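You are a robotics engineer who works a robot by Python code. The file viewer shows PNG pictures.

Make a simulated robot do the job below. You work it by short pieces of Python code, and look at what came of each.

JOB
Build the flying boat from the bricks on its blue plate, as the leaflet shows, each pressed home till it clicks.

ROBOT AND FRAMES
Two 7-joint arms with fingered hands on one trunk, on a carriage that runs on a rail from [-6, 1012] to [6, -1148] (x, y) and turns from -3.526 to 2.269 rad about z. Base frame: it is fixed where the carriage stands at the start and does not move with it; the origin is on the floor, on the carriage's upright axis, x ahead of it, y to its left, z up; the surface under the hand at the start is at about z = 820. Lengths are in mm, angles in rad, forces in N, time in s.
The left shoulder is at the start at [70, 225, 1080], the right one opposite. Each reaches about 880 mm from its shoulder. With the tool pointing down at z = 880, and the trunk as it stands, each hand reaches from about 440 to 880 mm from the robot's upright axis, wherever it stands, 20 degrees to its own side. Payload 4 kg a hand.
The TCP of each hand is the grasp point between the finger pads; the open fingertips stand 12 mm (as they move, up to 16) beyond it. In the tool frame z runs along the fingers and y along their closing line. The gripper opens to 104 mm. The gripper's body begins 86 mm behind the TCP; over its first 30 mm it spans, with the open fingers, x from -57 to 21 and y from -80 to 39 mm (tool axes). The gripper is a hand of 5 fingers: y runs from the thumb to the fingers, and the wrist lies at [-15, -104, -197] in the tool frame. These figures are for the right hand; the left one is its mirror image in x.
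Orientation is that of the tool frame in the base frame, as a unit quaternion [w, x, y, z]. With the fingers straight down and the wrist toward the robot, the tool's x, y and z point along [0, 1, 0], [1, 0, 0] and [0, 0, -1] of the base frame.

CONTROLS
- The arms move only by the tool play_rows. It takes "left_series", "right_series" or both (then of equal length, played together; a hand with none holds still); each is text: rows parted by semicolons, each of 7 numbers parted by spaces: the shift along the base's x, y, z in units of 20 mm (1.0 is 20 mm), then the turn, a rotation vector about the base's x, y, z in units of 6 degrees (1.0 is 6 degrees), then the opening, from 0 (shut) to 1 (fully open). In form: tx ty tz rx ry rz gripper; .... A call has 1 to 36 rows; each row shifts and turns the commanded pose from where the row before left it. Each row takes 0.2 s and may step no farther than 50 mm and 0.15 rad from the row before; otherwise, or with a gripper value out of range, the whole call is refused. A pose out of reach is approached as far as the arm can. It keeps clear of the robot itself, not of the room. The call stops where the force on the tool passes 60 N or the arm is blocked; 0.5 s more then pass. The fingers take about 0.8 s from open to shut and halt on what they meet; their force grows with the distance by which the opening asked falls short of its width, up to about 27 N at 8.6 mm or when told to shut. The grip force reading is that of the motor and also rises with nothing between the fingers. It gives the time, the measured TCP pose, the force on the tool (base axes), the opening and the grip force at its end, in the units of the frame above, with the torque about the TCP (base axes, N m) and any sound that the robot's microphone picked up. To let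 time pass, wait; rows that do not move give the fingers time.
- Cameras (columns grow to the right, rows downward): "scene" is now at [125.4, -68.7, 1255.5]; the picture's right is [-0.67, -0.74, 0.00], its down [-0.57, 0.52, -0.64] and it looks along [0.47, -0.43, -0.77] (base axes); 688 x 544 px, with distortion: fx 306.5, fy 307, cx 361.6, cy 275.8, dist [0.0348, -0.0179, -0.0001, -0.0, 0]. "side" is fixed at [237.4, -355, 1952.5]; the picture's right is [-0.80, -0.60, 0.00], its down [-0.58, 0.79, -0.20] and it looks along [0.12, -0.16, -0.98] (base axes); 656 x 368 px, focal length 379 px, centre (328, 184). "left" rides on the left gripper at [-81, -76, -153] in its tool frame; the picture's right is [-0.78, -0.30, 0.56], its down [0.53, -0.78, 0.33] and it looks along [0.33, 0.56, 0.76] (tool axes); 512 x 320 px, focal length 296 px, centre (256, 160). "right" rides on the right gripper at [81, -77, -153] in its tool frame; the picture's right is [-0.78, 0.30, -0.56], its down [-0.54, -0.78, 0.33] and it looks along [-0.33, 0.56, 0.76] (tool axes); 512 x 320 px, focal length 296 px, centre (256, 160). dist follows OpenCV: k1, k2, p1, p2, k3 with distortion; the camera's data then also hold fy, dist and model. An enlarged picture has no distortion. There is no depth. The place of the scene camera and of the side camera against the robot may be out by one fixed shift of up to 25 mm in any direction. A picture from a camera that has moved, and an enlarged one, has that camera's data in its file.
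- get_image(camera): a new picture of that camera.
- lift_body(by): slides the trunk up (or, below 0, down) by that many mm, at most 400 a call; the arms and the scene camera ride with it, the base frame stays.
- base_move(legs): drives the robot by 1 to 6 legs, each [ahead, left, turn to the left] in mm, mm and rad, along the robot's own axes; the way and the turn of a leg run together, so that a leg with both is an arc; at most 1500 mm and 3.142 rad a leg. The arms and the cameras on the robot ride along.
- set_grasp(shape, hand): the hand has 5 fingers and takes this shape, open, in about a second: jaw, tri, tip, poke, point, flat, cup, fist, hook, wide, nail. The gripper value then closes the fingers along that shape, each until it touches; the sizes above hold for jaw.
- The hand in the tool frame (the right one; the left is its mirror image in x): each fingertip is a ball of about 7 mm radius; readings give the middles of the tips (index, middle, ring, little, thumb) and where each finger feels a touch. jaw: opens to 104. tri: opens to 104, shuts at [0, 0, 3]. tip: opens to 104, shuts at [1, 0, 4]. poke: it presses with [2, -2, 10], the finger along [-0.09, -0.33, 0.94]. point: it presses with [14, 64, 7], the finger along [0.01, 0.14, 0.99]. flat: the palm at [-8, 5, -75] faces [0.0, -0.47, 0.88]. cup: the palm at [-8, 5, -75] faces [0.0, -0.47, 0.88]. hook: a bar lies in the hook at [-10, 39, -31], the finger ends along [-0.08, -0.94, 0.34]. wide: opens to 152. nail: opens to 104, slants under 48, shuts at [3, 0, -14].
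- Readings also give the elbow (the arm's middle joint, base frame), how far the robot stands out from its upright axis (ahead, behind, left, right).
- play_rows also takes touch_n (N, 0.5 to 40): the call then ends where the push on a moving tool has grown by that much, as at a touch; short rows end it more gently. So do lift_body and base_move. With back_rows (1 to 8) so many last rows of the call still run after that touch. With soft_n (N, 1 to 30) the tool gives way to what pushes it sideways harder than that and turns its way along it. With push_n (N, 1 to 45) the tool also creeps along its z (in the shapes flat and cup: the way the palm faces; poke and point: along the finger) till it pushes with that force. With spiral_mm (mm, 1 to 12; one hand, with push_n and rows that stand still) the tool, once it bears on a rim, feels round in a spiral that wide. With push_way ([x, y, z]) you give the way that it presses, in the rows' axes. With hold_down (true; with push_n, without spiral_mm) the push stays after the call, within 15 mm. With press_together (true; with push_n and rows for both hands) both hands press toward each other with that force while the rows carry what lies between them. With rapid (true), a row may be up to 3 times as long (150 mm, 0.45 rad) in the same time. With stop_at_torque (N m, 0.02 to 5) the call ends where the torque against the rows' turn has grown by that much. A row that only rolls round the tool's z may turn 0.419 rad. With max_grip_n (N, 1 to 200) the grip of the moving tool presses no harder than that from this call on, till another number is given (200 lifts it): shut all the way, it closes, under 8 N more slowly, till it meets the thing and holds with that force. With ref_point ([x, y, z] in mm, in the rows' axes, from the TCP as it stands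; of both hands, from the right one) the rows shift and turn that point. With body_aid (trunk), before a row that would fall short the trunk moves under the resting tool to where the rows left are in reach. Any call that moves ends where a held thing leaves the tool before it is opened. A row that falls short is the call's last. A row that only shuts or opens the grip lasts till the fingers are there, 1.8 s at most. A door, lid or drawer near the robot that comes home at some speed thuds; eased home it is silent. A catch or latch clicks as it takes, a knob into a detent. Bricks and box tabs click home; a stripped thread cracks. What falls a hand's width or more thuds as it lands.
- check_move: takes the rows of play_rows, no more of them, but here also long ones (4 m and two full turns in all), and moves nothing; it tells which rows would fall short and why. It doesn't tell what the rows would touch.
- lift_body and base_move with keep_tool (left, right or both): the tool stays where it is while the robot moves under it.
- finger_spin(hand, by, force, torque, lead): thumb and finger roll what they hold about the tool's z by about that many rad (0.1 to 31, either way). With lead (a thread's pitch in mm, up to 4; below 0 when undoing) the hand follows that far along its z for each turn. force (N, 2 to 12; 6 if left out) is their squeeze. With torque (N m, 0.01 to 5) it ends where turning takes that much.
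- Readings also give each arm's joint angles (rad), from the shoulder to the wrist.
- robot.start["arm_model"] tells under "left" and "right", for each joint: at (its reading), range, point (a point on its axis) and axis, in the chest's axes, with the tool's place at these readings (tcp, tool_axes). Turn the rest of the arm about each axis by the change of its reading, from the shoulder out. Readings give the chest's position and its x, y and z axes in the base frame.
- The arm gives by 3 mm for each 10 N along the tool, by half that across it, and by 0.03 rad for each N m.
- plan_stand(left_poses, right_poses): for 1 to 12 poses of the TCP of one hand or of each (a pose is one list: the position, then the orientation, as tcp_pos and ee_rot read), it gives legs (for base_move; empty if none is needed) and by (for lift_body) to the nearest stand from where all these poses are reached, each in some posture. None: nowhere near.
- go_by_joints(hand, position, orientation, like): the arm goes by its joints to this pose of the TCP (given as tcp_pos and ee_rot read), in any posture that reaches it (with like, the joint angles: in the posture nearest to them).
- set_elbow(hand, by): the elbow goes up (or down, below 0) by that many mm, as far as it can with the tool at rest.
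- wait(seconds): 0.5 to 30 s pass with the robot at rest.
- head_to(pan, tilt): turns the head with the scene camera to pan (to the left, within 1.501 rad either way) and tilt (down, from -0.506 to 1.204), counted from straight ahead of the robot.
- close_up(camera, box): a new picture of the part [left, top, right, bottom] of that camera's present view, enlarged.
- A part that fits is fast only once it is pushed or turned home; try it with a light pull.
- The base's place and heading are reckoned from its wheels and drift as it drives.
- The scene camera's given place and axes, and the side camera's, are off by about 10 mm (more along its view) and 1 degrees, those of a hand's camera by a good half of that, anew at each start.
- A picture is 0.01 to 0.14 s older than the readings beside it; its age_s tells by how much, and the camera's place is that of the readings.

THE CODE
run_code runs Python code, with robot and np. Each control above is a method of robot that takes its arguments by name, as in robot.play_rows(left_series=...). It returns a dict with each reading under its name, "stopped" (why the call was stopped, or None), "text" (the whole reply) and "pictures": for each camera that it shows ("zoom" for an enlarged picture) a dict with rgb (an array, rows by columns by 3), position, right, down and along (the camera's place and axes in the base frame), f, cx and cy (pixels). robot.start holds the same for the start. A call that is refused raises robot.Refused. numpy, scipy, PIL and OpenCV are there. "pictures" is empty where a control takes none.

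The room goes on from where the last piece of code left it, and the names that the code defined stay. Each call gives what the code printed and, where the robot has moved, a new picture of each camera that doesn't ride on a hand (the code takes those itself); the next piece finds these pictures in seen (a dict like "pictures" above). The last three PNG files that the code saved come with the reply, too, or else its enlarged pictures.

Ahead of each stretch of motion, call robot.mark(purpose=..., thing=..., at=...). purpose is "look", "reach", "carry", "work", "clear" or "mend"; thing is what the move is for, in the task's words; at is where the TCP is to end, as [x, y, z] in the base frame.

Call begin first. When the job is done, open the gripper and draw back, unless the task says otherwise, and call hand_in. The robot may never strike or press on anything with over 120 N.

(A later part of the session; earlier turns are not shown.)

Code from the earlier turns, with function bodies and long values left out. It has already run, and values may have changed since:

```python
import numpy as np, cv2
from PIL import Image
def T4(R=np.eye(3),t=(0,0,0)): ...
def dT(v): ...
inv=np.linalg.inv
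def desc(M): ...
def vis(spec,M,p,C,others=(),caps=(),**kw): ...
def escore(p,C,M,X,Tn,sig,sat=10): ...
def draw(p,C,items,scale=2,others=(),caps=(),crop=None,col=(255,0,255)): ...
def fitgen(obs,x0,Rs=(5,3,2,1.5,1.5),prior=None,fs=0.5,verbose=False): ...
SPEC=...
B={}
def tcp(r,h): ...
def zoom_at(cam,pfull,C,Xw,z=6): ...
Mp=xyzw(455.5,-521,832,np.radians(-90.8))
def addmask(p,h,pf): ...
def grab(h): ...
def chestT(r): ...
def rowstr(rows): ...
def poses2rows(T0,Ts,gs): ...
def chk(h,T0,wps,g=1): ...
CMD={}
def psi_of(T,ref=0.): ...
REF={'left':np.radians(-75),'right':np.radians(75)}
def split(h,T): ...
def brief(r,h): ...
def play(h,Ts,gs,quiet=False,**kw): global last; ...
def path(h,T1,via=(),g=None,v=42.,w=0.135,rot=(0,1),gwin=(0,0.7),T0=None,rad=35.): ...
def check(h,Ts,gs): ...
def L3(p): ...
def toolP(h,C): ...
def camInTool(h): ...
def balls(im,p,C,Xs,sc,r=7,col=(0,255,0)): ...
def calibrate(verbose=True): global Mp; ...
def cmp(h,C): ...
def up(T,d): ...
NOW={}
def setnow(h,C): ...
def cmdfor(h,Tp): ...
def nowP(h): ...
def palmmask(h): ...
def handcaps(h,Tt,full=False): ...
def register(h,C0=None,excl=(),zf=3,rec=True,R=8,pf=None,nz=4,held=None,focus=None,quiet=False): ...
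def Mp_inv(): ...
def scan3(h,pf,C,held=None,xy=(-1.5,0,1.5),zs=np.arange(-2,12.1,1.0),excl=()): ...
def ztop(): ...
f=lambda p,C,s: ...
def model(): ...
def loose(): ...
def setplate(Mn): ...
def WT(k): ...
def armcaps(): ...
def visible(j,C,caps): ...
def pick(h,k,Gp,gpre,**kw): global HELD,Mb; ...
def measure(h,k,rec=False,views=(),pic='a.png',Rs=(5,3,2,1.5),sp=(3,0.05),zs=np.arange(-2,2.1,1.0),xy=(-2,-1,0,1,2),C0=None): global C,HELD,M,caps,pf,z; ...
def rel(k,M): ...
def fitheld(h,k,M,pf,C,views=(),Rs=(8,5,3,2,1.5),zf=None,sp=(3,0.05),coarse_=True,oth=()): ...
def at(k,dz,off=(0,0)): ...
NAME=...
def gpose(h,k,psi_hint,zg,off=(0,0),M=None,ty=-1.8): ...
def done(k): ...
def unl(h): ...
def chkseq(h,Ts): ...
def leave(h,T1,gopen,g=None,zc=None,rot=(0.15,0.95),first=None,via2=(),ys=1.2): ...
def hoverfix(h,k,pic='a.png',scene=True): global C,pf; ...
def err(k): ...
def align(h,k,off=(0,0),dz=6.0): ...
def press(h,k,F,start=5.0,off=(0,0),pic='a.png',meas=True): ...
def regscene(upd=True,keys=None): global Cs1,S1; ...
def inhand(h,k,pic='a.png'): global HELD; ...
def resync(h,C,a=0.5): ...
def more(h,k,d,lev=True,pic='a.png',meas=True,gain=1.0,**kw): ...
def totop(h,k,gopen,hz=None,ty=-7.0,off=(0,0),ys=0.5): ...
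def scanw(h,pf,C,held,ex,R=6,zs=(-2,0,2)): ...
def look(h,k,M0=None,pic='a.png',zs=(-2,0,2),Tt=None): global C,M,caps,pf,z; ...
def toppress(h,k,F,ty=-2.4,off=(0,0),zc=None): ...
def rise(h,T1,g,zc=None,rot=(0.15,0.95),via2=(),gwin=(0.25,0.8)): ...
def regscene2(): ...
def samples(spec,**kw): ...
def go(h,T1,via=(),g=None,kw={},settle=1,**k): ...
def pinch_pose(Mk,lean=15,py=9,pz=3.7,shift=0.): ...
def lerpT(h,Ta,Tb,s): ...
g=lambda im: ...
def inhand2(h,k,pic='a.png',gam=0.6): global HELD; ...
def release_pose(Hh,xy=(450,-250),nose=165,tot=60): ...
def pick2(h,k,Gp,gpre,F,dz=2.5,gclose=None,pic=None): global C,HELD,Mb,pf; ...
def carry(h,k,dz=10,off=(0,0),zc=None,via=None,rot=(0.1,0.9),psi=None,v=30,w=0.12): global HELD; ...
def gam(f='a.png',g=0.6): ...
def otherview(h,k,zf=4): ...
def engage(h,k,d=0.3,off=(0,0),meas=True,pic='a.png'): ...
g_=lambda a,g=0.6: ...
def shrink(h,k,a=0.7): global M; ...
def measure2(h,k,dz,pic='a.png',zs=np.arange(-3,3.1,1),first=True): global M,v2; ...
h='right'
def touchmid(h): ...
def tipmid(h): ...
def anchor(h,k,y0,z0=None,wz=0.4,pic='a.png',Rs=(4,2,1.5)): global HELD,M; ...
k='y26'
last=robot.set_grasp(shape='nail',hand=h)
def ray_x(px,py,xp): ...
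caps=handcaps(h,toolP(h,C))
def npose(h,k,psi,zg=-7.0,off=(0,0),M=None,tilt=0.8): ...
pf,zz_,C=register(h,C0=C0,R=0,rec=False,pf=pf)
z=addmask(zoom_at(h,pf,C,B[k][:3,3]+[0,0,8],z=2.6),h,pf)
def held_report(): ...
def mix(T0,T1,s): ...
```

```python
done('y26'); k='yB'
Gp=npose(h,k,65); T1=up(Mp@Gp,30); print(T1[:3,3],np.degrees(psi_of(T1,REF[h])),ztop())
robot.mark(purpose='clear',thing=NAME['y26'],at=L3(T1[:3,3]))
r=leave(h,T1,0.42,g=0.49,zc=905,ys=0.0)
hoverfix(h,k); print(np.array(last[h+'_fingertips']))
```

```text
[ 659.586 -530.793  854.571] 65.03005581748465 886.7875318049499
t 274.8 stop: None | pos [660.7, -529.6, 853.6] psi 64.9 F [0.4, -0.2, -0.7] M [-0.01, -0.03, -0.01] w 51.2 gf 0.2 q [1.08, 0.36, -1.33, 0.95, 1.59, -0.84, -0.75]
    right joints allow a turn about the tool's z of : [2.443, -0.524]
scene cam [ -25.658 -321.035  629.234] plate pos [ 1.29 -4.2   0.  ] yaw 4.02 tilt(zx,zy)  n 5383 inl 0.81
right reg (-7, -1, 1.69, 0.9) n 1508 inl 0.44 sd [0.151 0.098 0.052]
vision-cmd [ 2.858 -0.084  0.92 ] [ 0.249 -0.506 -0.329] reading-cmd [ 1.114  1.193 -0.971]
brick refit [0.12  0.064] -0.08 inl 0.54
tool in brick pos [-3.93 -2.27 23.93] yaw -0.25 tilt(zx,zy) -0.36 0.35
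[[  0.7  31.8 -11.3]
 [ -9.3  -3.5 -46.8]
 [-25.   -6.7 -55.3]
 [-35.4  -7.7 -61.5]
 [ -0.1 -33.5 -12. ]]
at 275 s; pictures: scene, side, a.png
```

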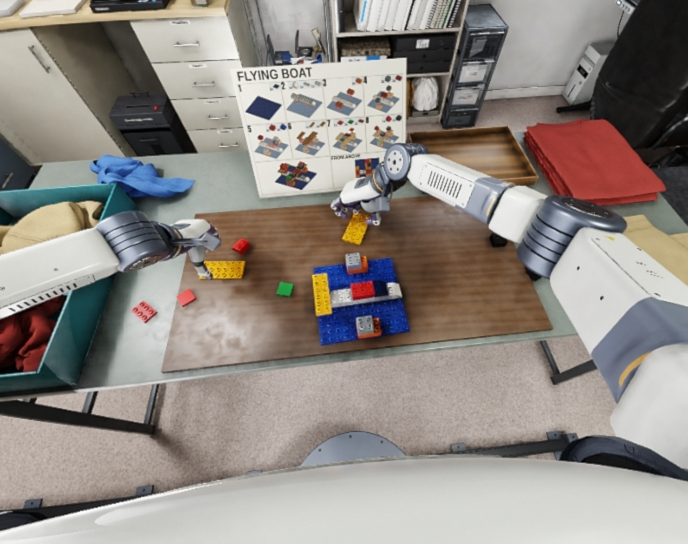

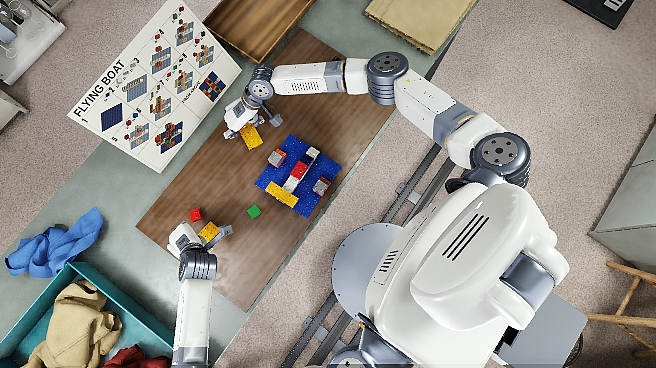

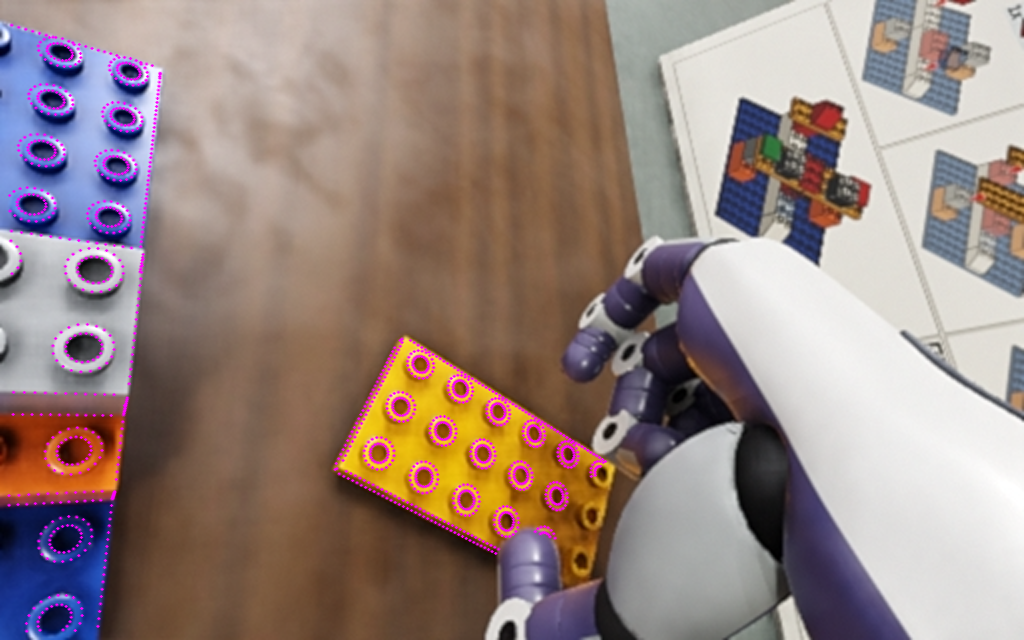

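```python
def partfix(h,k,C0,zf=2.4,xy=(-3,-2,-1,0,1,2,3),zs=np.arange(-2,2.1,1),pic='a.png'):
    """camera pose against the one loose part, with the tool's tilt held by the readings"""
    global pf,C,z,caps
    pf=grab(h); ex=tuple(j for j in B if j!=k)
    C0=C0.copy(); Rr=(inv(Mp)@tcp(last,h)@camInTool(h))[:3,:3]; Tt=toolP(h,C0); Tt[:3,:3]=(inv(Mp)@tcp(last,h))[:3,:3]; C0=Tt@camInTool(h)
    caps=handcaps(h,toolP(h,C0)); X,Tn,K=vis(SPEC[k],B[k],pf,C0,(),caps,step=1.5,nc=12)
    b=max((escore(pf,T4(t=(dx,dy,dz))@C0,B[k],X,Tn,0.8).mean()-0.003*dz*dz,dx,dy,dz) for dx in xy for dy in xy for dz in zs); C0=T4(t=b[1:])@C0
    z=addmask(zoom_at(h,pf,C0,B[k][:3,3]+[0,0,5],z=zf),h,pf); Bk=B[k]
    x,i=fitgen(lambda x:[(z,C0,SPEC[k],Bk@dT(x),(),caps,dict(step=0.8,nc=24))],np.zeros(6),Rs=(5,3,2,1.5),prior=lambda x:np.r_[x[:2]/3,x[2]/0.4,x[3:5]/0.004,x[5]/0.05])
    C=Bk@inv(Bk@dT(x))@C0; setnow(h,C); print('scan',np.round(b,2),'inl %.2f'%i['inl'],'tool in part',desc(inv(B[k])@toolP(h,C)))
    if pic: Image.fromarray(g_(draw(z,C,[(SPEC[k],B[k])],caps=caps),0.75)).save(pic)
def npose(h,k,psi,zg=-7.0,off=(0,0),M=None,tilt=0.0,tx=0.6):
    s=1 if h=='right' else -1
    return gpose(h,k,psi,zg,off,M,ty=0)@dT([0,0,0,np.radians(tilt),0,0])@T4(t=(tx*s,0.7-0.2*tilt,0))
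partfix(h,k,C,pic=None); resync(h,C)
Gp=npose(h,k,65,zg=-5.5,tilt=-0.3)
robot.mark(purpose='reach',thing=NAME[k],at=L3((Mp@Gp)[:3,3]))
r=go(h,cmdfor(h,up(Gp,3.2)),via=[cmdfor(h,up(Gp,12))[:3,3]],g=0.48,v=12,rad=8); print(np.array(r[h+'_fingertips'])[[0,4]].tolist())
partfix(h,k,up(Gp,3.2)@camInTool(h)); print('want',desc(inv(B[k])@Gp))
```

```text
scan [1.72 0.   0.   0.  ] inl 0.91 tool in part pos [-4.35 -2.71 22.96] yaw -0.11 tilt(zx,zy) 0.08 0.85
t 275.8 stop: None | pos [655.9, -530.3, 829.4] psi 65.0 F [0.2, -0.4, -0.4] M [0.03, 0.01, 0.03] w 50.5 gf 0.0 q [1.03, 0.35, -1.32, 0.93, 1.59, -0.8, -0.8]
    right joints allow a turn about the tool's z of : [2.443, -0.524]
[[0.0, 31.6, -11.5], [-0.1, -33.5, -12.0]]
scan [ 1.69  1.   -1.    0.  ] inl 0.84 tool in part pos [ 1.12  0.7  -2.75] yaw -0.10 tilt(zx,zy) -0.08 0.10
want pos [ 0.6  -0.76 -5.5 ] yaw -0.00 tilt(zx,zy) -0.00 -0.30
at 276 s; pictures: scene, side, a.png
```

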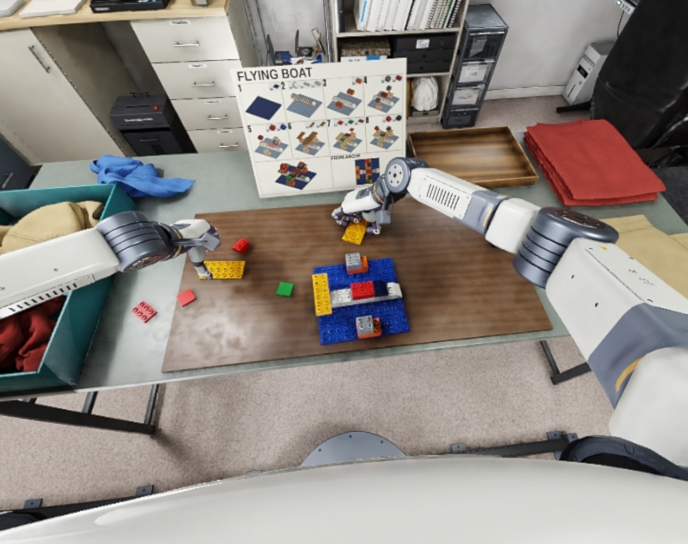

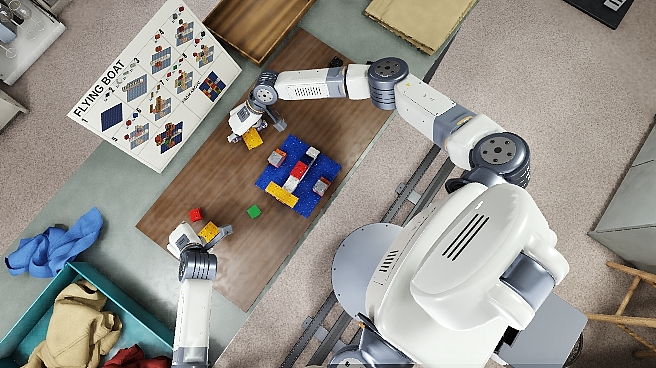

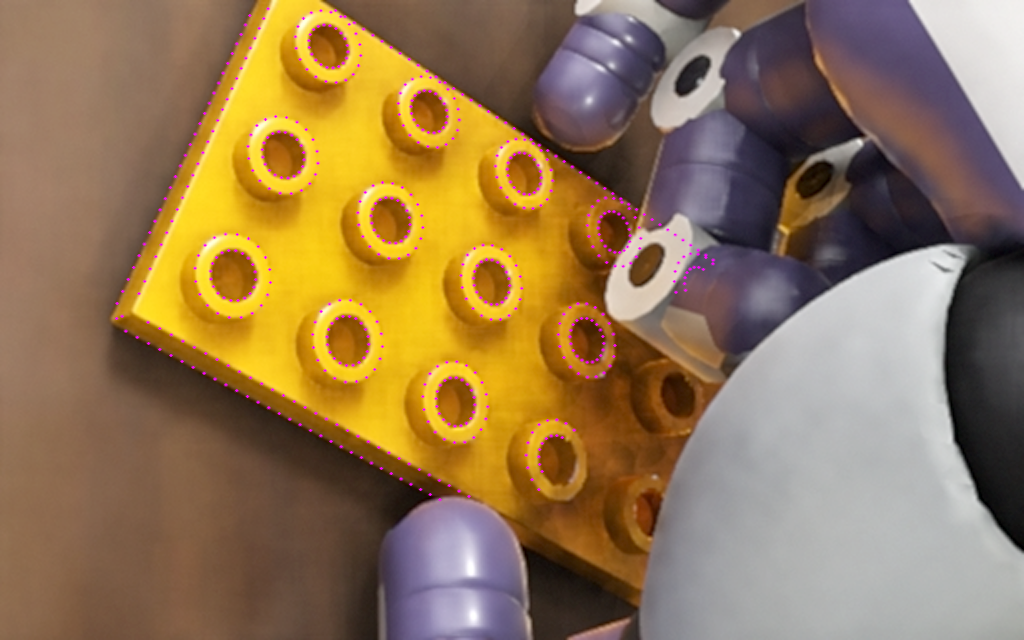

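```python
Tn_=toolP(h,C); Gq=Gp.copy(); Gq[:2,3]=Tn_[:2,3]+0.7*(Gp[:2,3]-Tn_[:2,3]); Gq[2,3]=Tn_[2,3]-1.0
T1=cmdfor(h,Gq)
r=play(h,[T1]*3+[T1]*6,[0.48,0.45,0.45]+[0.0]*6,push_n=3.5,max_grip_n=10); print(np.array(r[h+'_fingertips'])[[0,4]].tolist())
HELD=inv(up(Gp,-1))@B[k]; Mb=B.pop(k); NOW.pop(h,None); inhand(h,k); held_report()
```

```text
t 277.8 stop: None | pos [656.2, -530.8, 826.4] psi 64.9 F [-0.5, -0.3, 3.4] M [0.0, -0.01, -0.02] w 42.3 gf 9.4 q [1.02, 0.34, -1.31, 0.91, 1.61, -0.79, -0.83]
    left_mean force : [0.16, 0.02, 0.19]
    right_mean force : [-0.08, -0.87, 2.83]
    right_touch : [[0.0, 24.8, -10.3], None, None, None, [-0.3, -24.1, -9.5]]
    right joints allow a turn about the tool's z of : [2.443, -0.524]
[[1.1, 27.8, -13.9], [1.3, -28.9, -15.3]]
held fit n 859 inl 0.87 med 0.21 sd [0.083 0.088 0.128] [0.133 0.143 0.069]
  moved in hand pos [ 0.33 -1.09 -0.47] yaw -0.06 tilt(zx,zy) -0.03 -0.15 | tool in brick [ 0.268  0.315 -6.031]
pos [-0.27  0.36 -6.03] yaw 0.06 tilt(zx,zy) -0.03 0.45
touch in part [[0.3, -24.4, 4.5], [-0.1, 24.5, 3.3]] tips [[1.4, -27.4, 8.1], [1.5, 29.3, 9.0]]
at 278 s; pictures: scene, side, a.png
```

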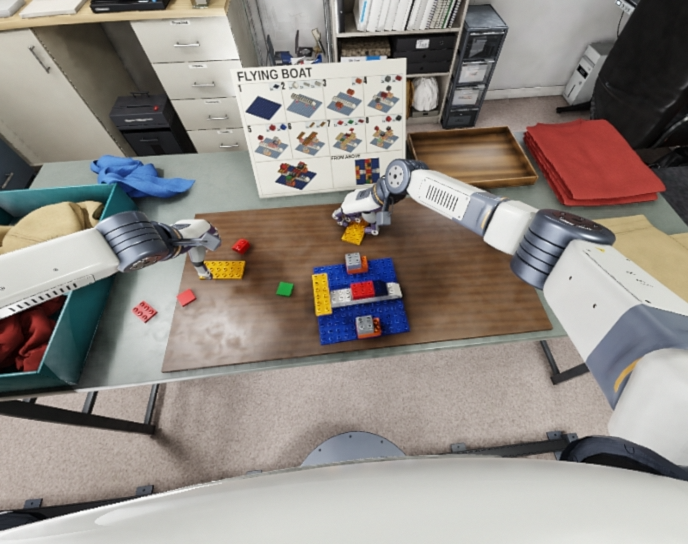

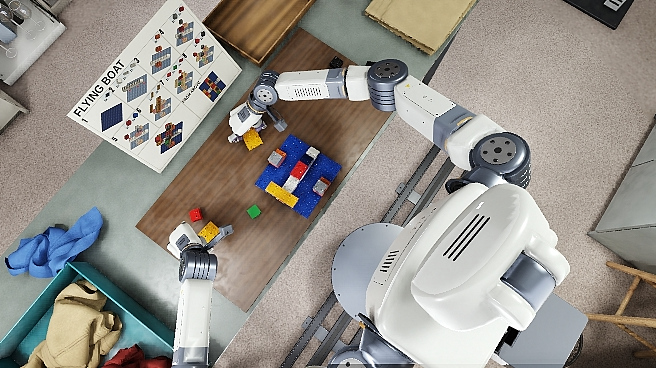

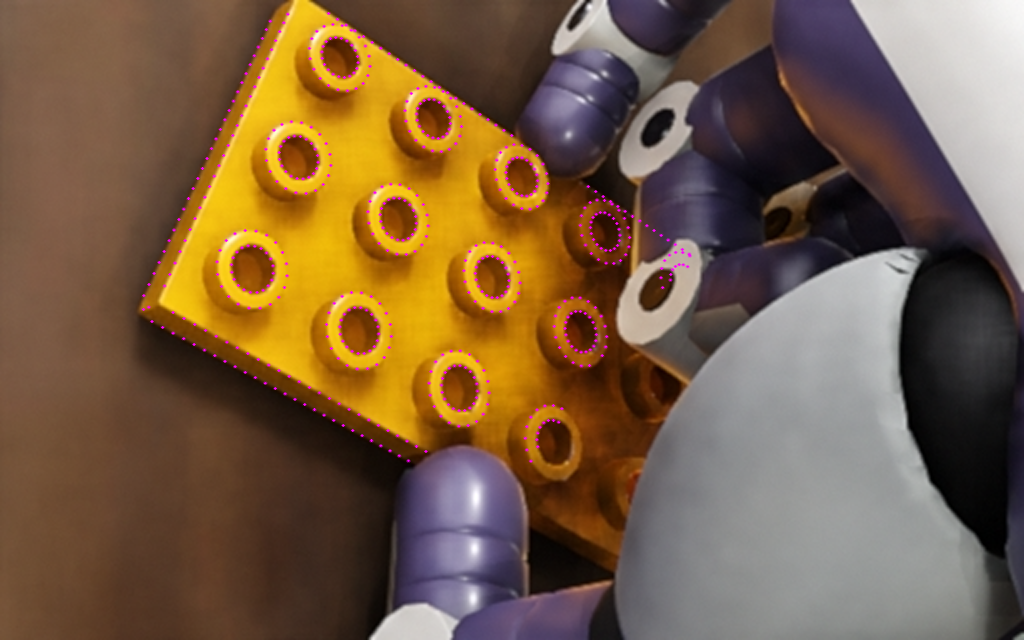

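```python
robot.mark(purpose='carry',thing=NAME[k],at=L3((Mp@at(k,0))[:3,3]))
T1=CMD[h].copy(); r=play(h,[up(T1,d_) for d_ in (3,9,17,25)],[0.0]*4); print(np.array(r[h+'_fingertips'])[[0,4]].tolist())
inhand(h,k); held_report()
```

```text
t 279.0 stop: None | pos [656.5, -531.2, 847.4] psi 64.9 F [0.8, -0.3, -0.1] M [0.01, 0.02, 0.01] w 42.4 gf 9.9 q [1.05, 0.38, -1.31, 0.98, 1.58, -0.82, -0.76]
    right_touch : [[-1.7, 24.0, -8.3], None, None, None, [-2.2, -23.6, -8.1]]
    right joints allow a turn about the tool's z of : [2.618, -0.524]
[[1.1, 27.8, -13.9], [1.3, -28.9, -15.3]]
held fit n 882 inl 0.87 med 0.20 sd [0.06  0.092 0.132] [0.145 0.15  0.072]
  moved in hand pos [-0.49 -0.37 -1.37] yaw -0.27 tilt(zx,zy) 6.15 -1.68 | tool in brick [ 1.251  0.561 -4.573]
pos [-0.76  0.73 -4.66] yaw 0.28 tilt(zx,zy) 6.12 2.14
touch in part [[-1.2, -23.1, 4.4], [-1.9, 24.4, 2.4]] tips [[1.0, -26.7, 10.4], [0.8, 30.0, 9.7]]
at 279 s; pictures: scene, side, a.png
```

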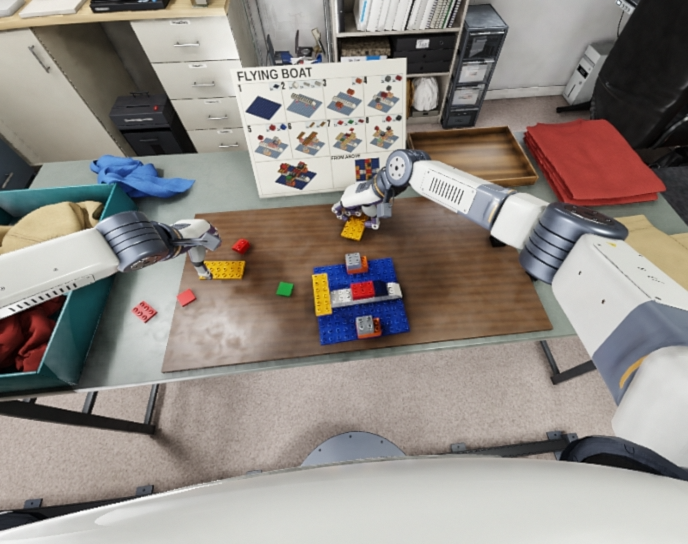

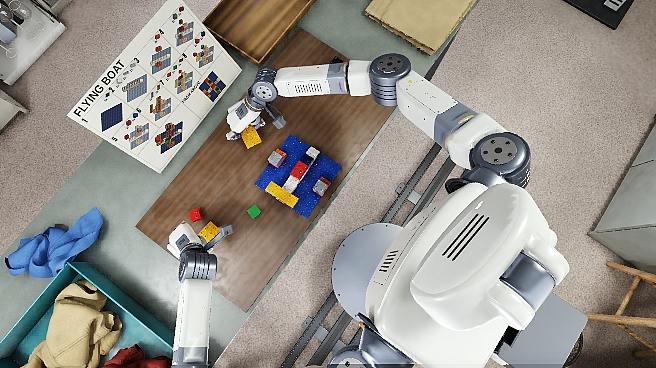

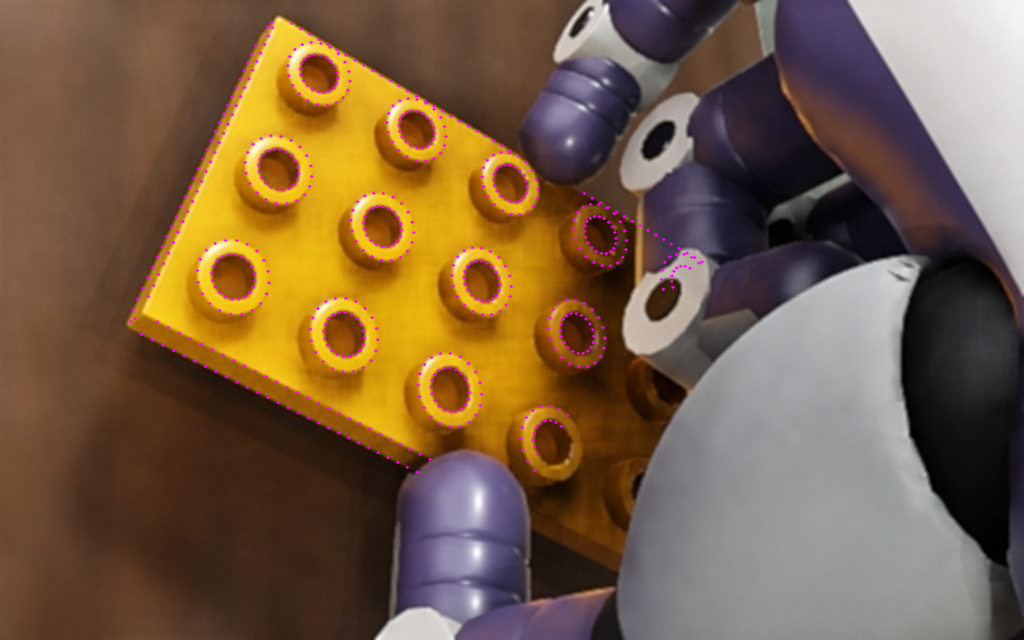

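```python
r=carry(h,k,dz=12,zc=898,psi=93,v=22,w=0.08)
inhand(h,k,pic=None); held_report()
M=measure(h,k,xy=(-3,-2,-1,0,1,2,3),pic=None); M=measure(h,k,C0=C,zs=np.arange(-.5,.6,.5),xy=(-1,-.5,0,.5,1))
```

```text
psi 65 -> 93
t 281.5 stop: None | pos [498.9, -518.6, 881.7] psi 93.6 F [-0.3, 0.6, 0.7] M [0.01, 0.0, 0.03] w 42.4 gf 9.8 q [0.99, 0.58, -1.32, 1.47, 1.72, -1.06, -0.94]
    right_touch : [[-2.6, 24.1, -8.1], None, None, None, [-2.2, -23.1, -8.5]]
    right joints allow a turn about the tool's z of : [3.491, -2.269]
[[1.1, 27.8, -13.9], [-8.5, -1.8, -58.6], [1.3, -28.9, -15.3]]
held fit n 881 inl 0.86 med 0.23 sd [0.064 0.095 0.142] [0.157 0.162 0.077]
  moved in hand pos [ 0.15  0.12 -0.18] yaw -0.13 tilt(zx,zy) -1.42 -0.10 | tool in brick [-1.503 -0.696 -4.356]
pos [-0.93  0.84 -4.49] yaw -179.64 tilt(zx,zy) 7.52 2.05
touch in part [[2.0, 23.1, 4.2], [1.9, -24.1, 3.0]] tips [[-0.9, 26.6, 10.6], [-0.6, -30.1, 9.9]]
scan [ 1.6 -1.  -2.  -2. ] right reg None n 4441 inl 0.65 sd [0.085 0.09  0.039]
held fit n 881 inl 0.84 med 0.23 sd [0.063 0.097 0.143] [0.161 0.161 0.079]
  vs target pos [-2.1  -1.25  9.33] yaw 0.03 tilt(zx,zy) 0.02 -1.13 | moved in hand pos [-0.01 -0.03  0.  ] yaw 0.00 tilt(zx,zy) 0.02 0.04
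scan [ 1.71  0.    0.   -0.5 ] right reg None n 4441 inl 0.64 sd [0.085 0.09  0.039]
held fit n 880 inl 0.85 med 0.24 sd [0.064 0.097 0.143] [0.162 0.166 0.08 ]
  vs target pos [-2.13 -1.26  9.35] yaw 0.04 tilt(zx,zy) 0.06 -1.15 | moved in hand pos [0.   0.03 0.01] yaw 0.01 tilt(zx,zy) -0.01 -0.04
at 282 s; pictures: scene, side, a.png
```

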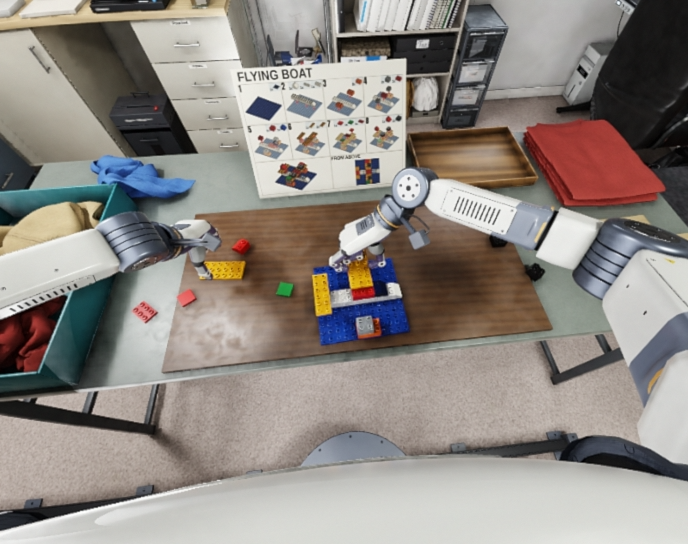

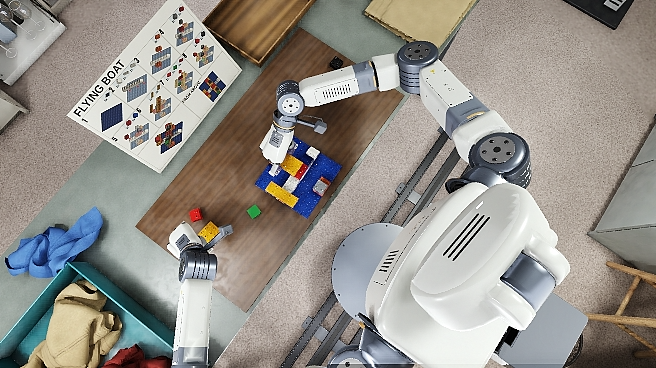

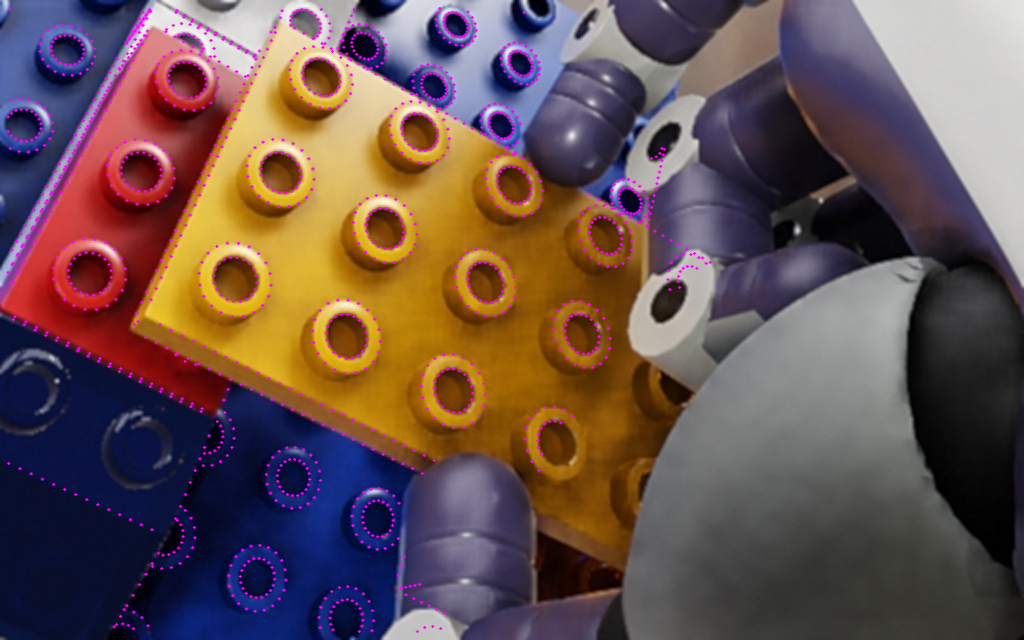

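```python
shrink(h,k,0.8)
T0=CMD[h].copy(); T1=cmdfor(h,at(k,6.0))
r=play(h,[mix(T0,T1,s) for s in (0.5,0.9,1,1)],[0]*4)
inhand(h,k,pic=None)
M=measure(h,k,pic=None); M=measure(h,k,C0=C,zs=np.arange(-.5,.6,.5),xy=(-1,-.5,0,.5,1))
```

```text
t 282.4 stop: None | pos [500.6, -521.3, 878.3] psi 93.6 F [-0.8, -0.5, 0.7] M [-0.07, 0.01, -0.04] w 42.4 gf 9.2 q [0.98, 0.58, -1.32, 1.44, 1.73, -1.07, -0.96]
    right_touch : [[-3.2, 23.9, -7.5], None, None, None, [-1.8, -23.4, -8.0]]
    right joints allow a turn about the tool's z of : [3.491, -2.269]
held fit n 881 inl 0.85 med 0.24 sd [0.061 0.097 0.145] [0.166 0.164 0.08 ]
  moved in hand pos [-0.01 -0.   -0.01] yaw 0.02 tilt(zx,zy) 0.00 -0.05 | tool in brick [-1.489 -0.696 -4.354]
scan [1.62 1.   2.   0.  ] right reg None n 3308 inl 0.66 sd [0.088 0.09  0.046]
held fit n 880 inl 0.85 med 0.24 sd [0.062 0.097 0.143] [0.166 0.164 0.078]
  vs target pos [0.38 1.06 5.86] yaw 0.09 tilt(zx,zy) 0.19 -0.47 | moved in hand pos [-0.01 -0.01  0.02] yaw -0.00 tilt(zx,zy) 0.02 0.03
scan [ 1.72  0.    0.   -0.5 ] right reg None n 4300 inl 0.63 sd [0.08  0.092 0.039]
held fit n 880 inl 0.84 med 0.24 sd [0.062 0.097 0.143] [0.165 0.164 0.079]
  vs target pos [0.34 1.14 5.33] yaw 0.09 tilt(zx,zy) 0.21 -0.32 | moved in hand pos [ 0.01  0.02 -0.01] yaw 0.00 tilt(zx,zy) -0.03 -0.02
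at 282 s; pictures: scene, side, a.png
```

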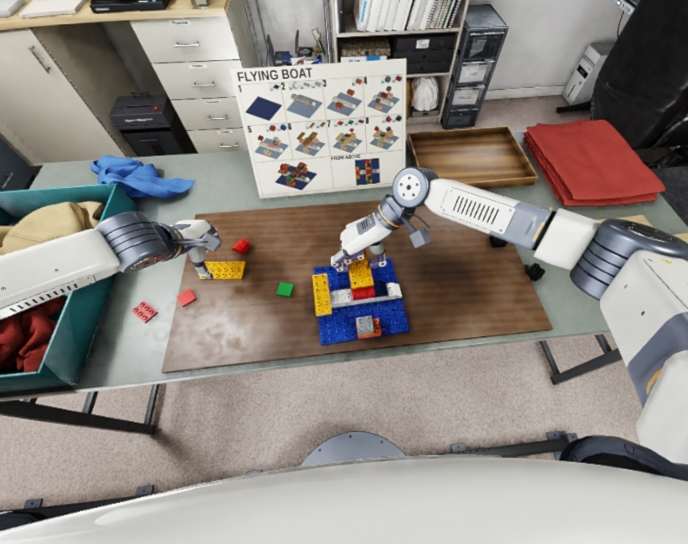

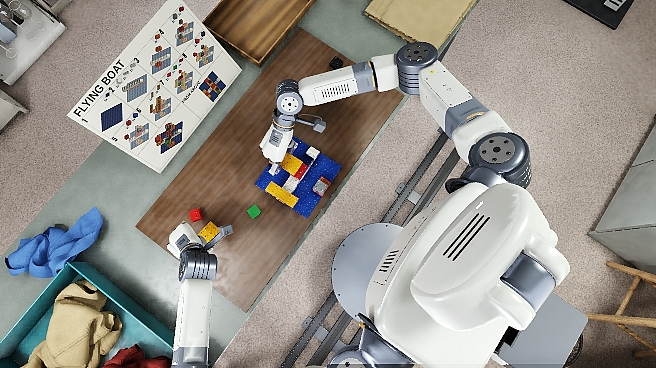

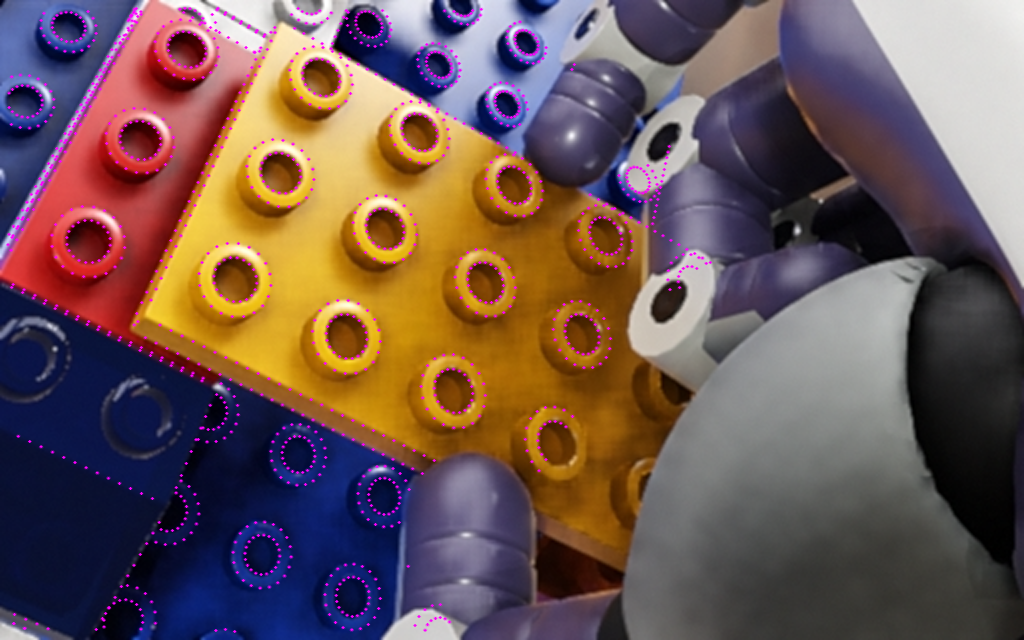

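```python
shrink(h,k,0.55)
robot.mark(purpose='work',thing=NAME[k],at=L3((Mp@at(k,0))[:3,3]))
r=play(h,[cmdfor(h,at(k,x)) for x in (5.2,4.9,3.8,2.4,1.0,0.4,0.4)],[0]*7)
inhand(h,k,pic=None); held_report()
M=measure(h,k,C0=at(k,3)@camInTool(h),pic=None); M=measure(h,k,C0=C,zs=np.arange(-.5,.6,.5),xy=(-1,-.5,0,.5,1))
```

```text
t 284.1 stop: None | pos [499.6, -522.1, 875.4] psi 93.8 F [-2.2, 0.7, 5.3] M [0.07, 0.0, 0.06] w 42.4 gf 10.2 q [0.98, 0.57, -1.32, 1.43, 1.73, -1.08, -0.96]
    right_touch : [[-2.8, 23.8, -7.7], None, None, None, [-2.2, -23.0, -8.1]]
    right joints allow a turn about the tool's z of : [3.491, -2.269]
held fit n 885 inl 0.86 med 0.24 sd [0.058 0.094 0.139] [0.166 0.158 0.075]
  moved in hand pos [-0.07 -0.04  0.12] yaw -0.15 tilt(zx,zy) 0.20 -0.28 | tool in brick [-1.408 -0.694 -4.489]
pos [-0.83  0.82 -4.61] yaw -179.51 tilt(zx,zy) 7.32 1.73
touch in part [[2.2, 22.9, 3.5], [2.0, -23.9, 2.6]] tips [[-0.6, 28.0, 10.6], [-0.5, -30.0, 10.0]]
scan [1.7 0.  0.  1. ] right reg None n 4365 inl 0.63 sd [0.079 0.085 0.037]
held fit n 885 inl 0.86 med 0.24 sd [0.058 0.094 0.139] [0.166 0.158 0.074]
  vs target pos [-0.19 -0.02  3.21] yaw 0.01 tilt(zx,zy) 0.27 0.18 | moved in hand pos [0. 0. 0.] yaw 0.00 tilt(zx,zy) -0.00 -0.01
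scan [ 1.71  0.    0.   -0.5 ] right reg None n 4366 inl 0.63 sd [0.078 0.085 0.037]
held fit n 885 inl 0.86 med 0.24 sd [0.058 0.094 0.139] [0.166 0.158 0.075]
  vs target pos [-0.2  -0.02  3.19] yaw 0.01 tilt(zx,zy) 0.28 0.18 | moved in hand pos [ 0.    0.01 -0.01] yaw 0.00 tilt(zx,zy) -0.01 -0.01
at 284 s; pictures: scene, side, a.png
```

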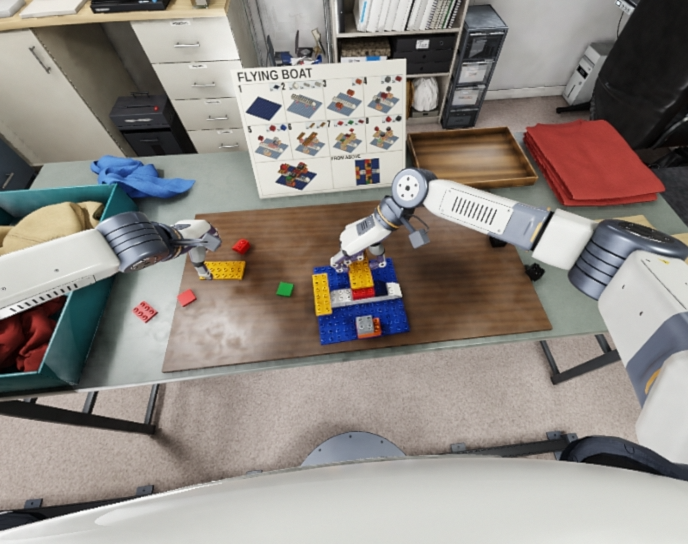

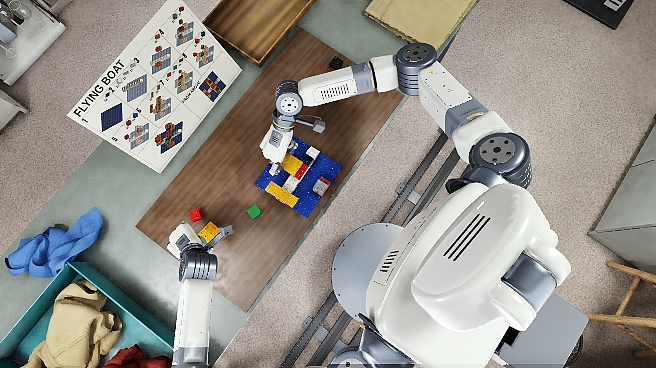

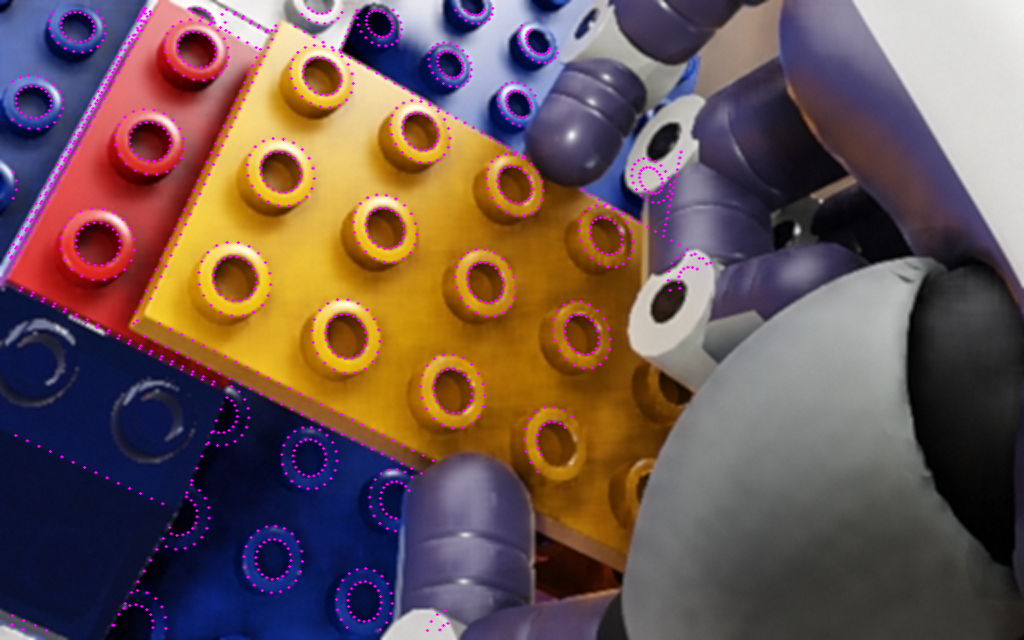

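```python
T0=CMD[h].copy(); T1=up(T0,-11.5); T1[0,3]+=-0.3
r=play(h,[T0]+[mix(T0,T1,s) for s in np.linspace(0,1,8)[1:]]+[T1,T1],[0]*10,max_grip_n=24); print(np.array(r[h+'_fingertips'])[[0,4]].tolist())
inhand(h,k,pic=None); held_report()
M=measure(h,k,C0=at(k,1)@camInTool(h),zs=np.arange(-3,3.1,1),pic=None); M=measure(h,k,C0=C,zs=np.arange(-.5,.6,.5),xy=(-1,-.5,0,.5,1))
```

```text
t 286.1 stop: None | pos [501.3, -520.2, 872.3] psi 93.8 F [-2.2, -1.9, 18.9] M [0.03, -0.04, 0.16] w 43.1 gf 23.7 q [0.97, 0.57, -1.31, 1.42, 1.73, -1.07, -0.98]
    left_mean force : [-0.09, 0.02, 0.41]
    right_mean force : [-1.98, -1.64, 19.12]
    right_touch : [[-1.6, 24.3, -9.7], None, None, None, [-1.1, -22.9, -8.1]]
    right joints allow a turn about the tool's z of : [3.491, -2.094]
[[1.6, 28.6, -14.5], [2.5, -28.6, -14.8]]
held fit n 877 inl 0.84 med 0.23 sd [0.06  0.09  0.139] [0.191 0.167 0.072]
  moved in hand pos [-0.5   0.03  1.47] yaw -0.23 tilt(zx,zy) 0.50 -3.20 | tool in brick [-0.853 -1.067 -5.908]
pos [-0.15  0.9  -5.99] yaw -179.26 tilt(zx,zy) 6.86 -1.49
touch in part [[1.6, 23.5, 2.9], [1.5, -23.7, 2.6]] tips [[-1.1, 27.9, 7.9], [-1.2, -29.3, 9.8]]
scan [ 1.35 -2.    0.    3.  ] right reg None n 4330 inl 0.33 sd [0.176 0.174 0.057]
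held fit n 877 inl 0.86 med 0.24 sd [0.061 0.088 0.138] [0.187 0.165 0.07 ]
  vs target pos [-1.27  0.5   3.05] yaw 0.08 tilt(zx,zy) 1.71 0.39 | moved in hand pos [-0.    0.02 -0.01] yaw 0.03 tilt(zx,zy) 0.01 -0.10
scan [1.54 0.   0.   0.5 ] right reg None n 4272 inl 0.62 sd [0.075 0.084 0.037]
held fit n 855 inl 0.86 med 0.24 sd [0.06  0.088 0.14 ] [0.188 0.167 0.071]
  vs target pos [-0.31  0.03  1.26] yaw -0.07 tilt(zx,zy) 4.12 0.19 | moved in hand pos [ 0.03  0.04 -0.07] yaw -0.00 tilt(zx,zy) -0.03 -0.07
at 286 s; pictures: scene, side, a.png
```

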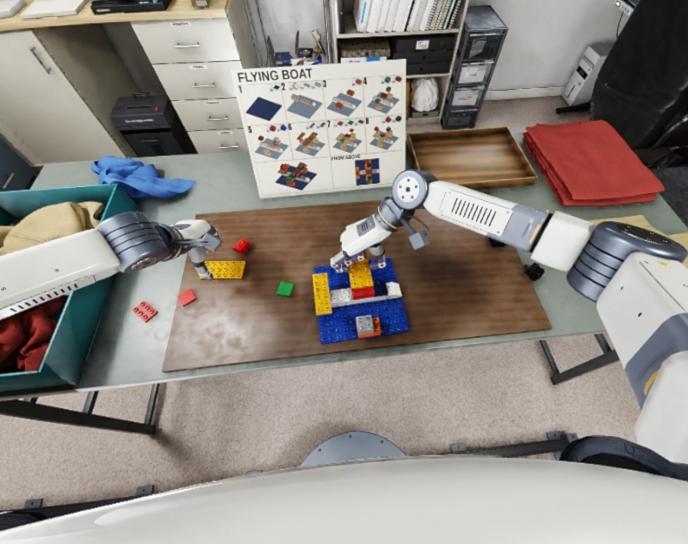

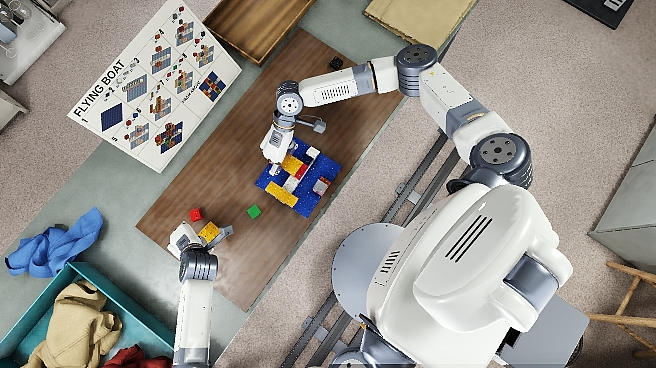

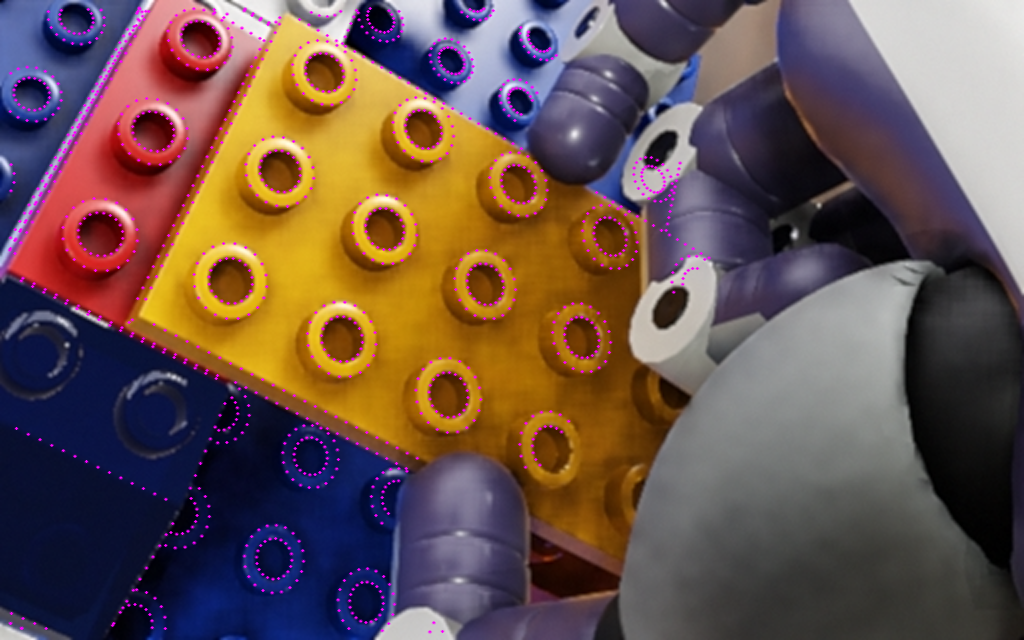

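```python
r=more(h,k,3.0,lev=True,gain=1.5,meas=False,max_grip_n=25)
inhand(h,k,pic=None); held_report()
M=measure(h,k,C0=at(k,0.5)@camInTool(h),zs=np.arange(-3,3.1,1),pic=None); M=measure(h,k,C0=C,zs=np.arange(-.5,.6,.5),xy=(-1,-.5,0,.5,1))
```

```text
t 287.0 stop: None | pos [501.6, -520.2, 869.9] psi 93.1 F [-0.8, -4.0, 19.5] M [-0.05, 0.0, 0.03] w 42.5 gf 25.4 q [1.02, 0.54, -1.36, 1.43, 1.64, -1.09, -0.87]
    left_mean force : [0.22, 0.46, -0.03]
    right_mean force : [-1.11, -4.07, 17.65]
    right_touch : [[1.8, 24.2, -15.5], None, None, None, [0.7, -22.6, -9.8]]
    right joints allow a turn about the tool's z of : [3.491, -2.269]
[[1.4, 27.3, -17.0], [-8.9, -2.0, -58.8], [2.7, -27.7, -14.8]]
held fit n 870 inl 0.49 med 0.46 sd [0.072 0.129 0.196] [0.285 0.251 0.106]
  moved in hand pos [-0.92 -0.55  2.07] yaw -0.20 tilt(zx,zy) -0.02 -0.08 | tool in brick [ 0.035 -0.608 -7.899]
pos [ 0.98  0.37 -7.85] yaw -179.08 tilt(zx,zy) 6.90 -1.74
touch in part [[-0.3, 24.1, 7.0], [0.9, -22.9, 2.6]] tips [[0.3, 27.2, 8.3], [-0.4, -27.9, 8.0]]
scan [ 1.48  1.    1.   -3.  ] right reg None n 4110 inl 0.62 sd [0.078 0.088 0.035]
held fit n 815 inl 0.48 med 0.49 sd [0.093 0.126 0.199] [0.286 0.303 0.106]
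  vs target pos [ 0.59  0.33 -0.25] yaw -0.46 tilt(zx,zy) -1.28 -0.25 | moved in hand pos [0.04 0.22 0.14] yaw 0.12 tilt(zx,zy) -0.07 -0.72
scan [ 1.76  0.    0.   -0.5 ] right reg None n 4152 inl 0.61 sd [0.08  0.088 0.035]
held fit n 851 inl 0.86 med 0.26 sd [0.067 0.075 0.134] [0.216 0.206 0.069]
  vs target pos [-0.2  -0.07  1.43] yaw -0.05 tilt(zx,zy) 4.05 0.31 | moved in hand pos [-0.4   0.73  1.68] yaw 0.44 tilt(zx,zy) 0.60 -5.37
at 287 s; pictures: scene, side, a.png
```

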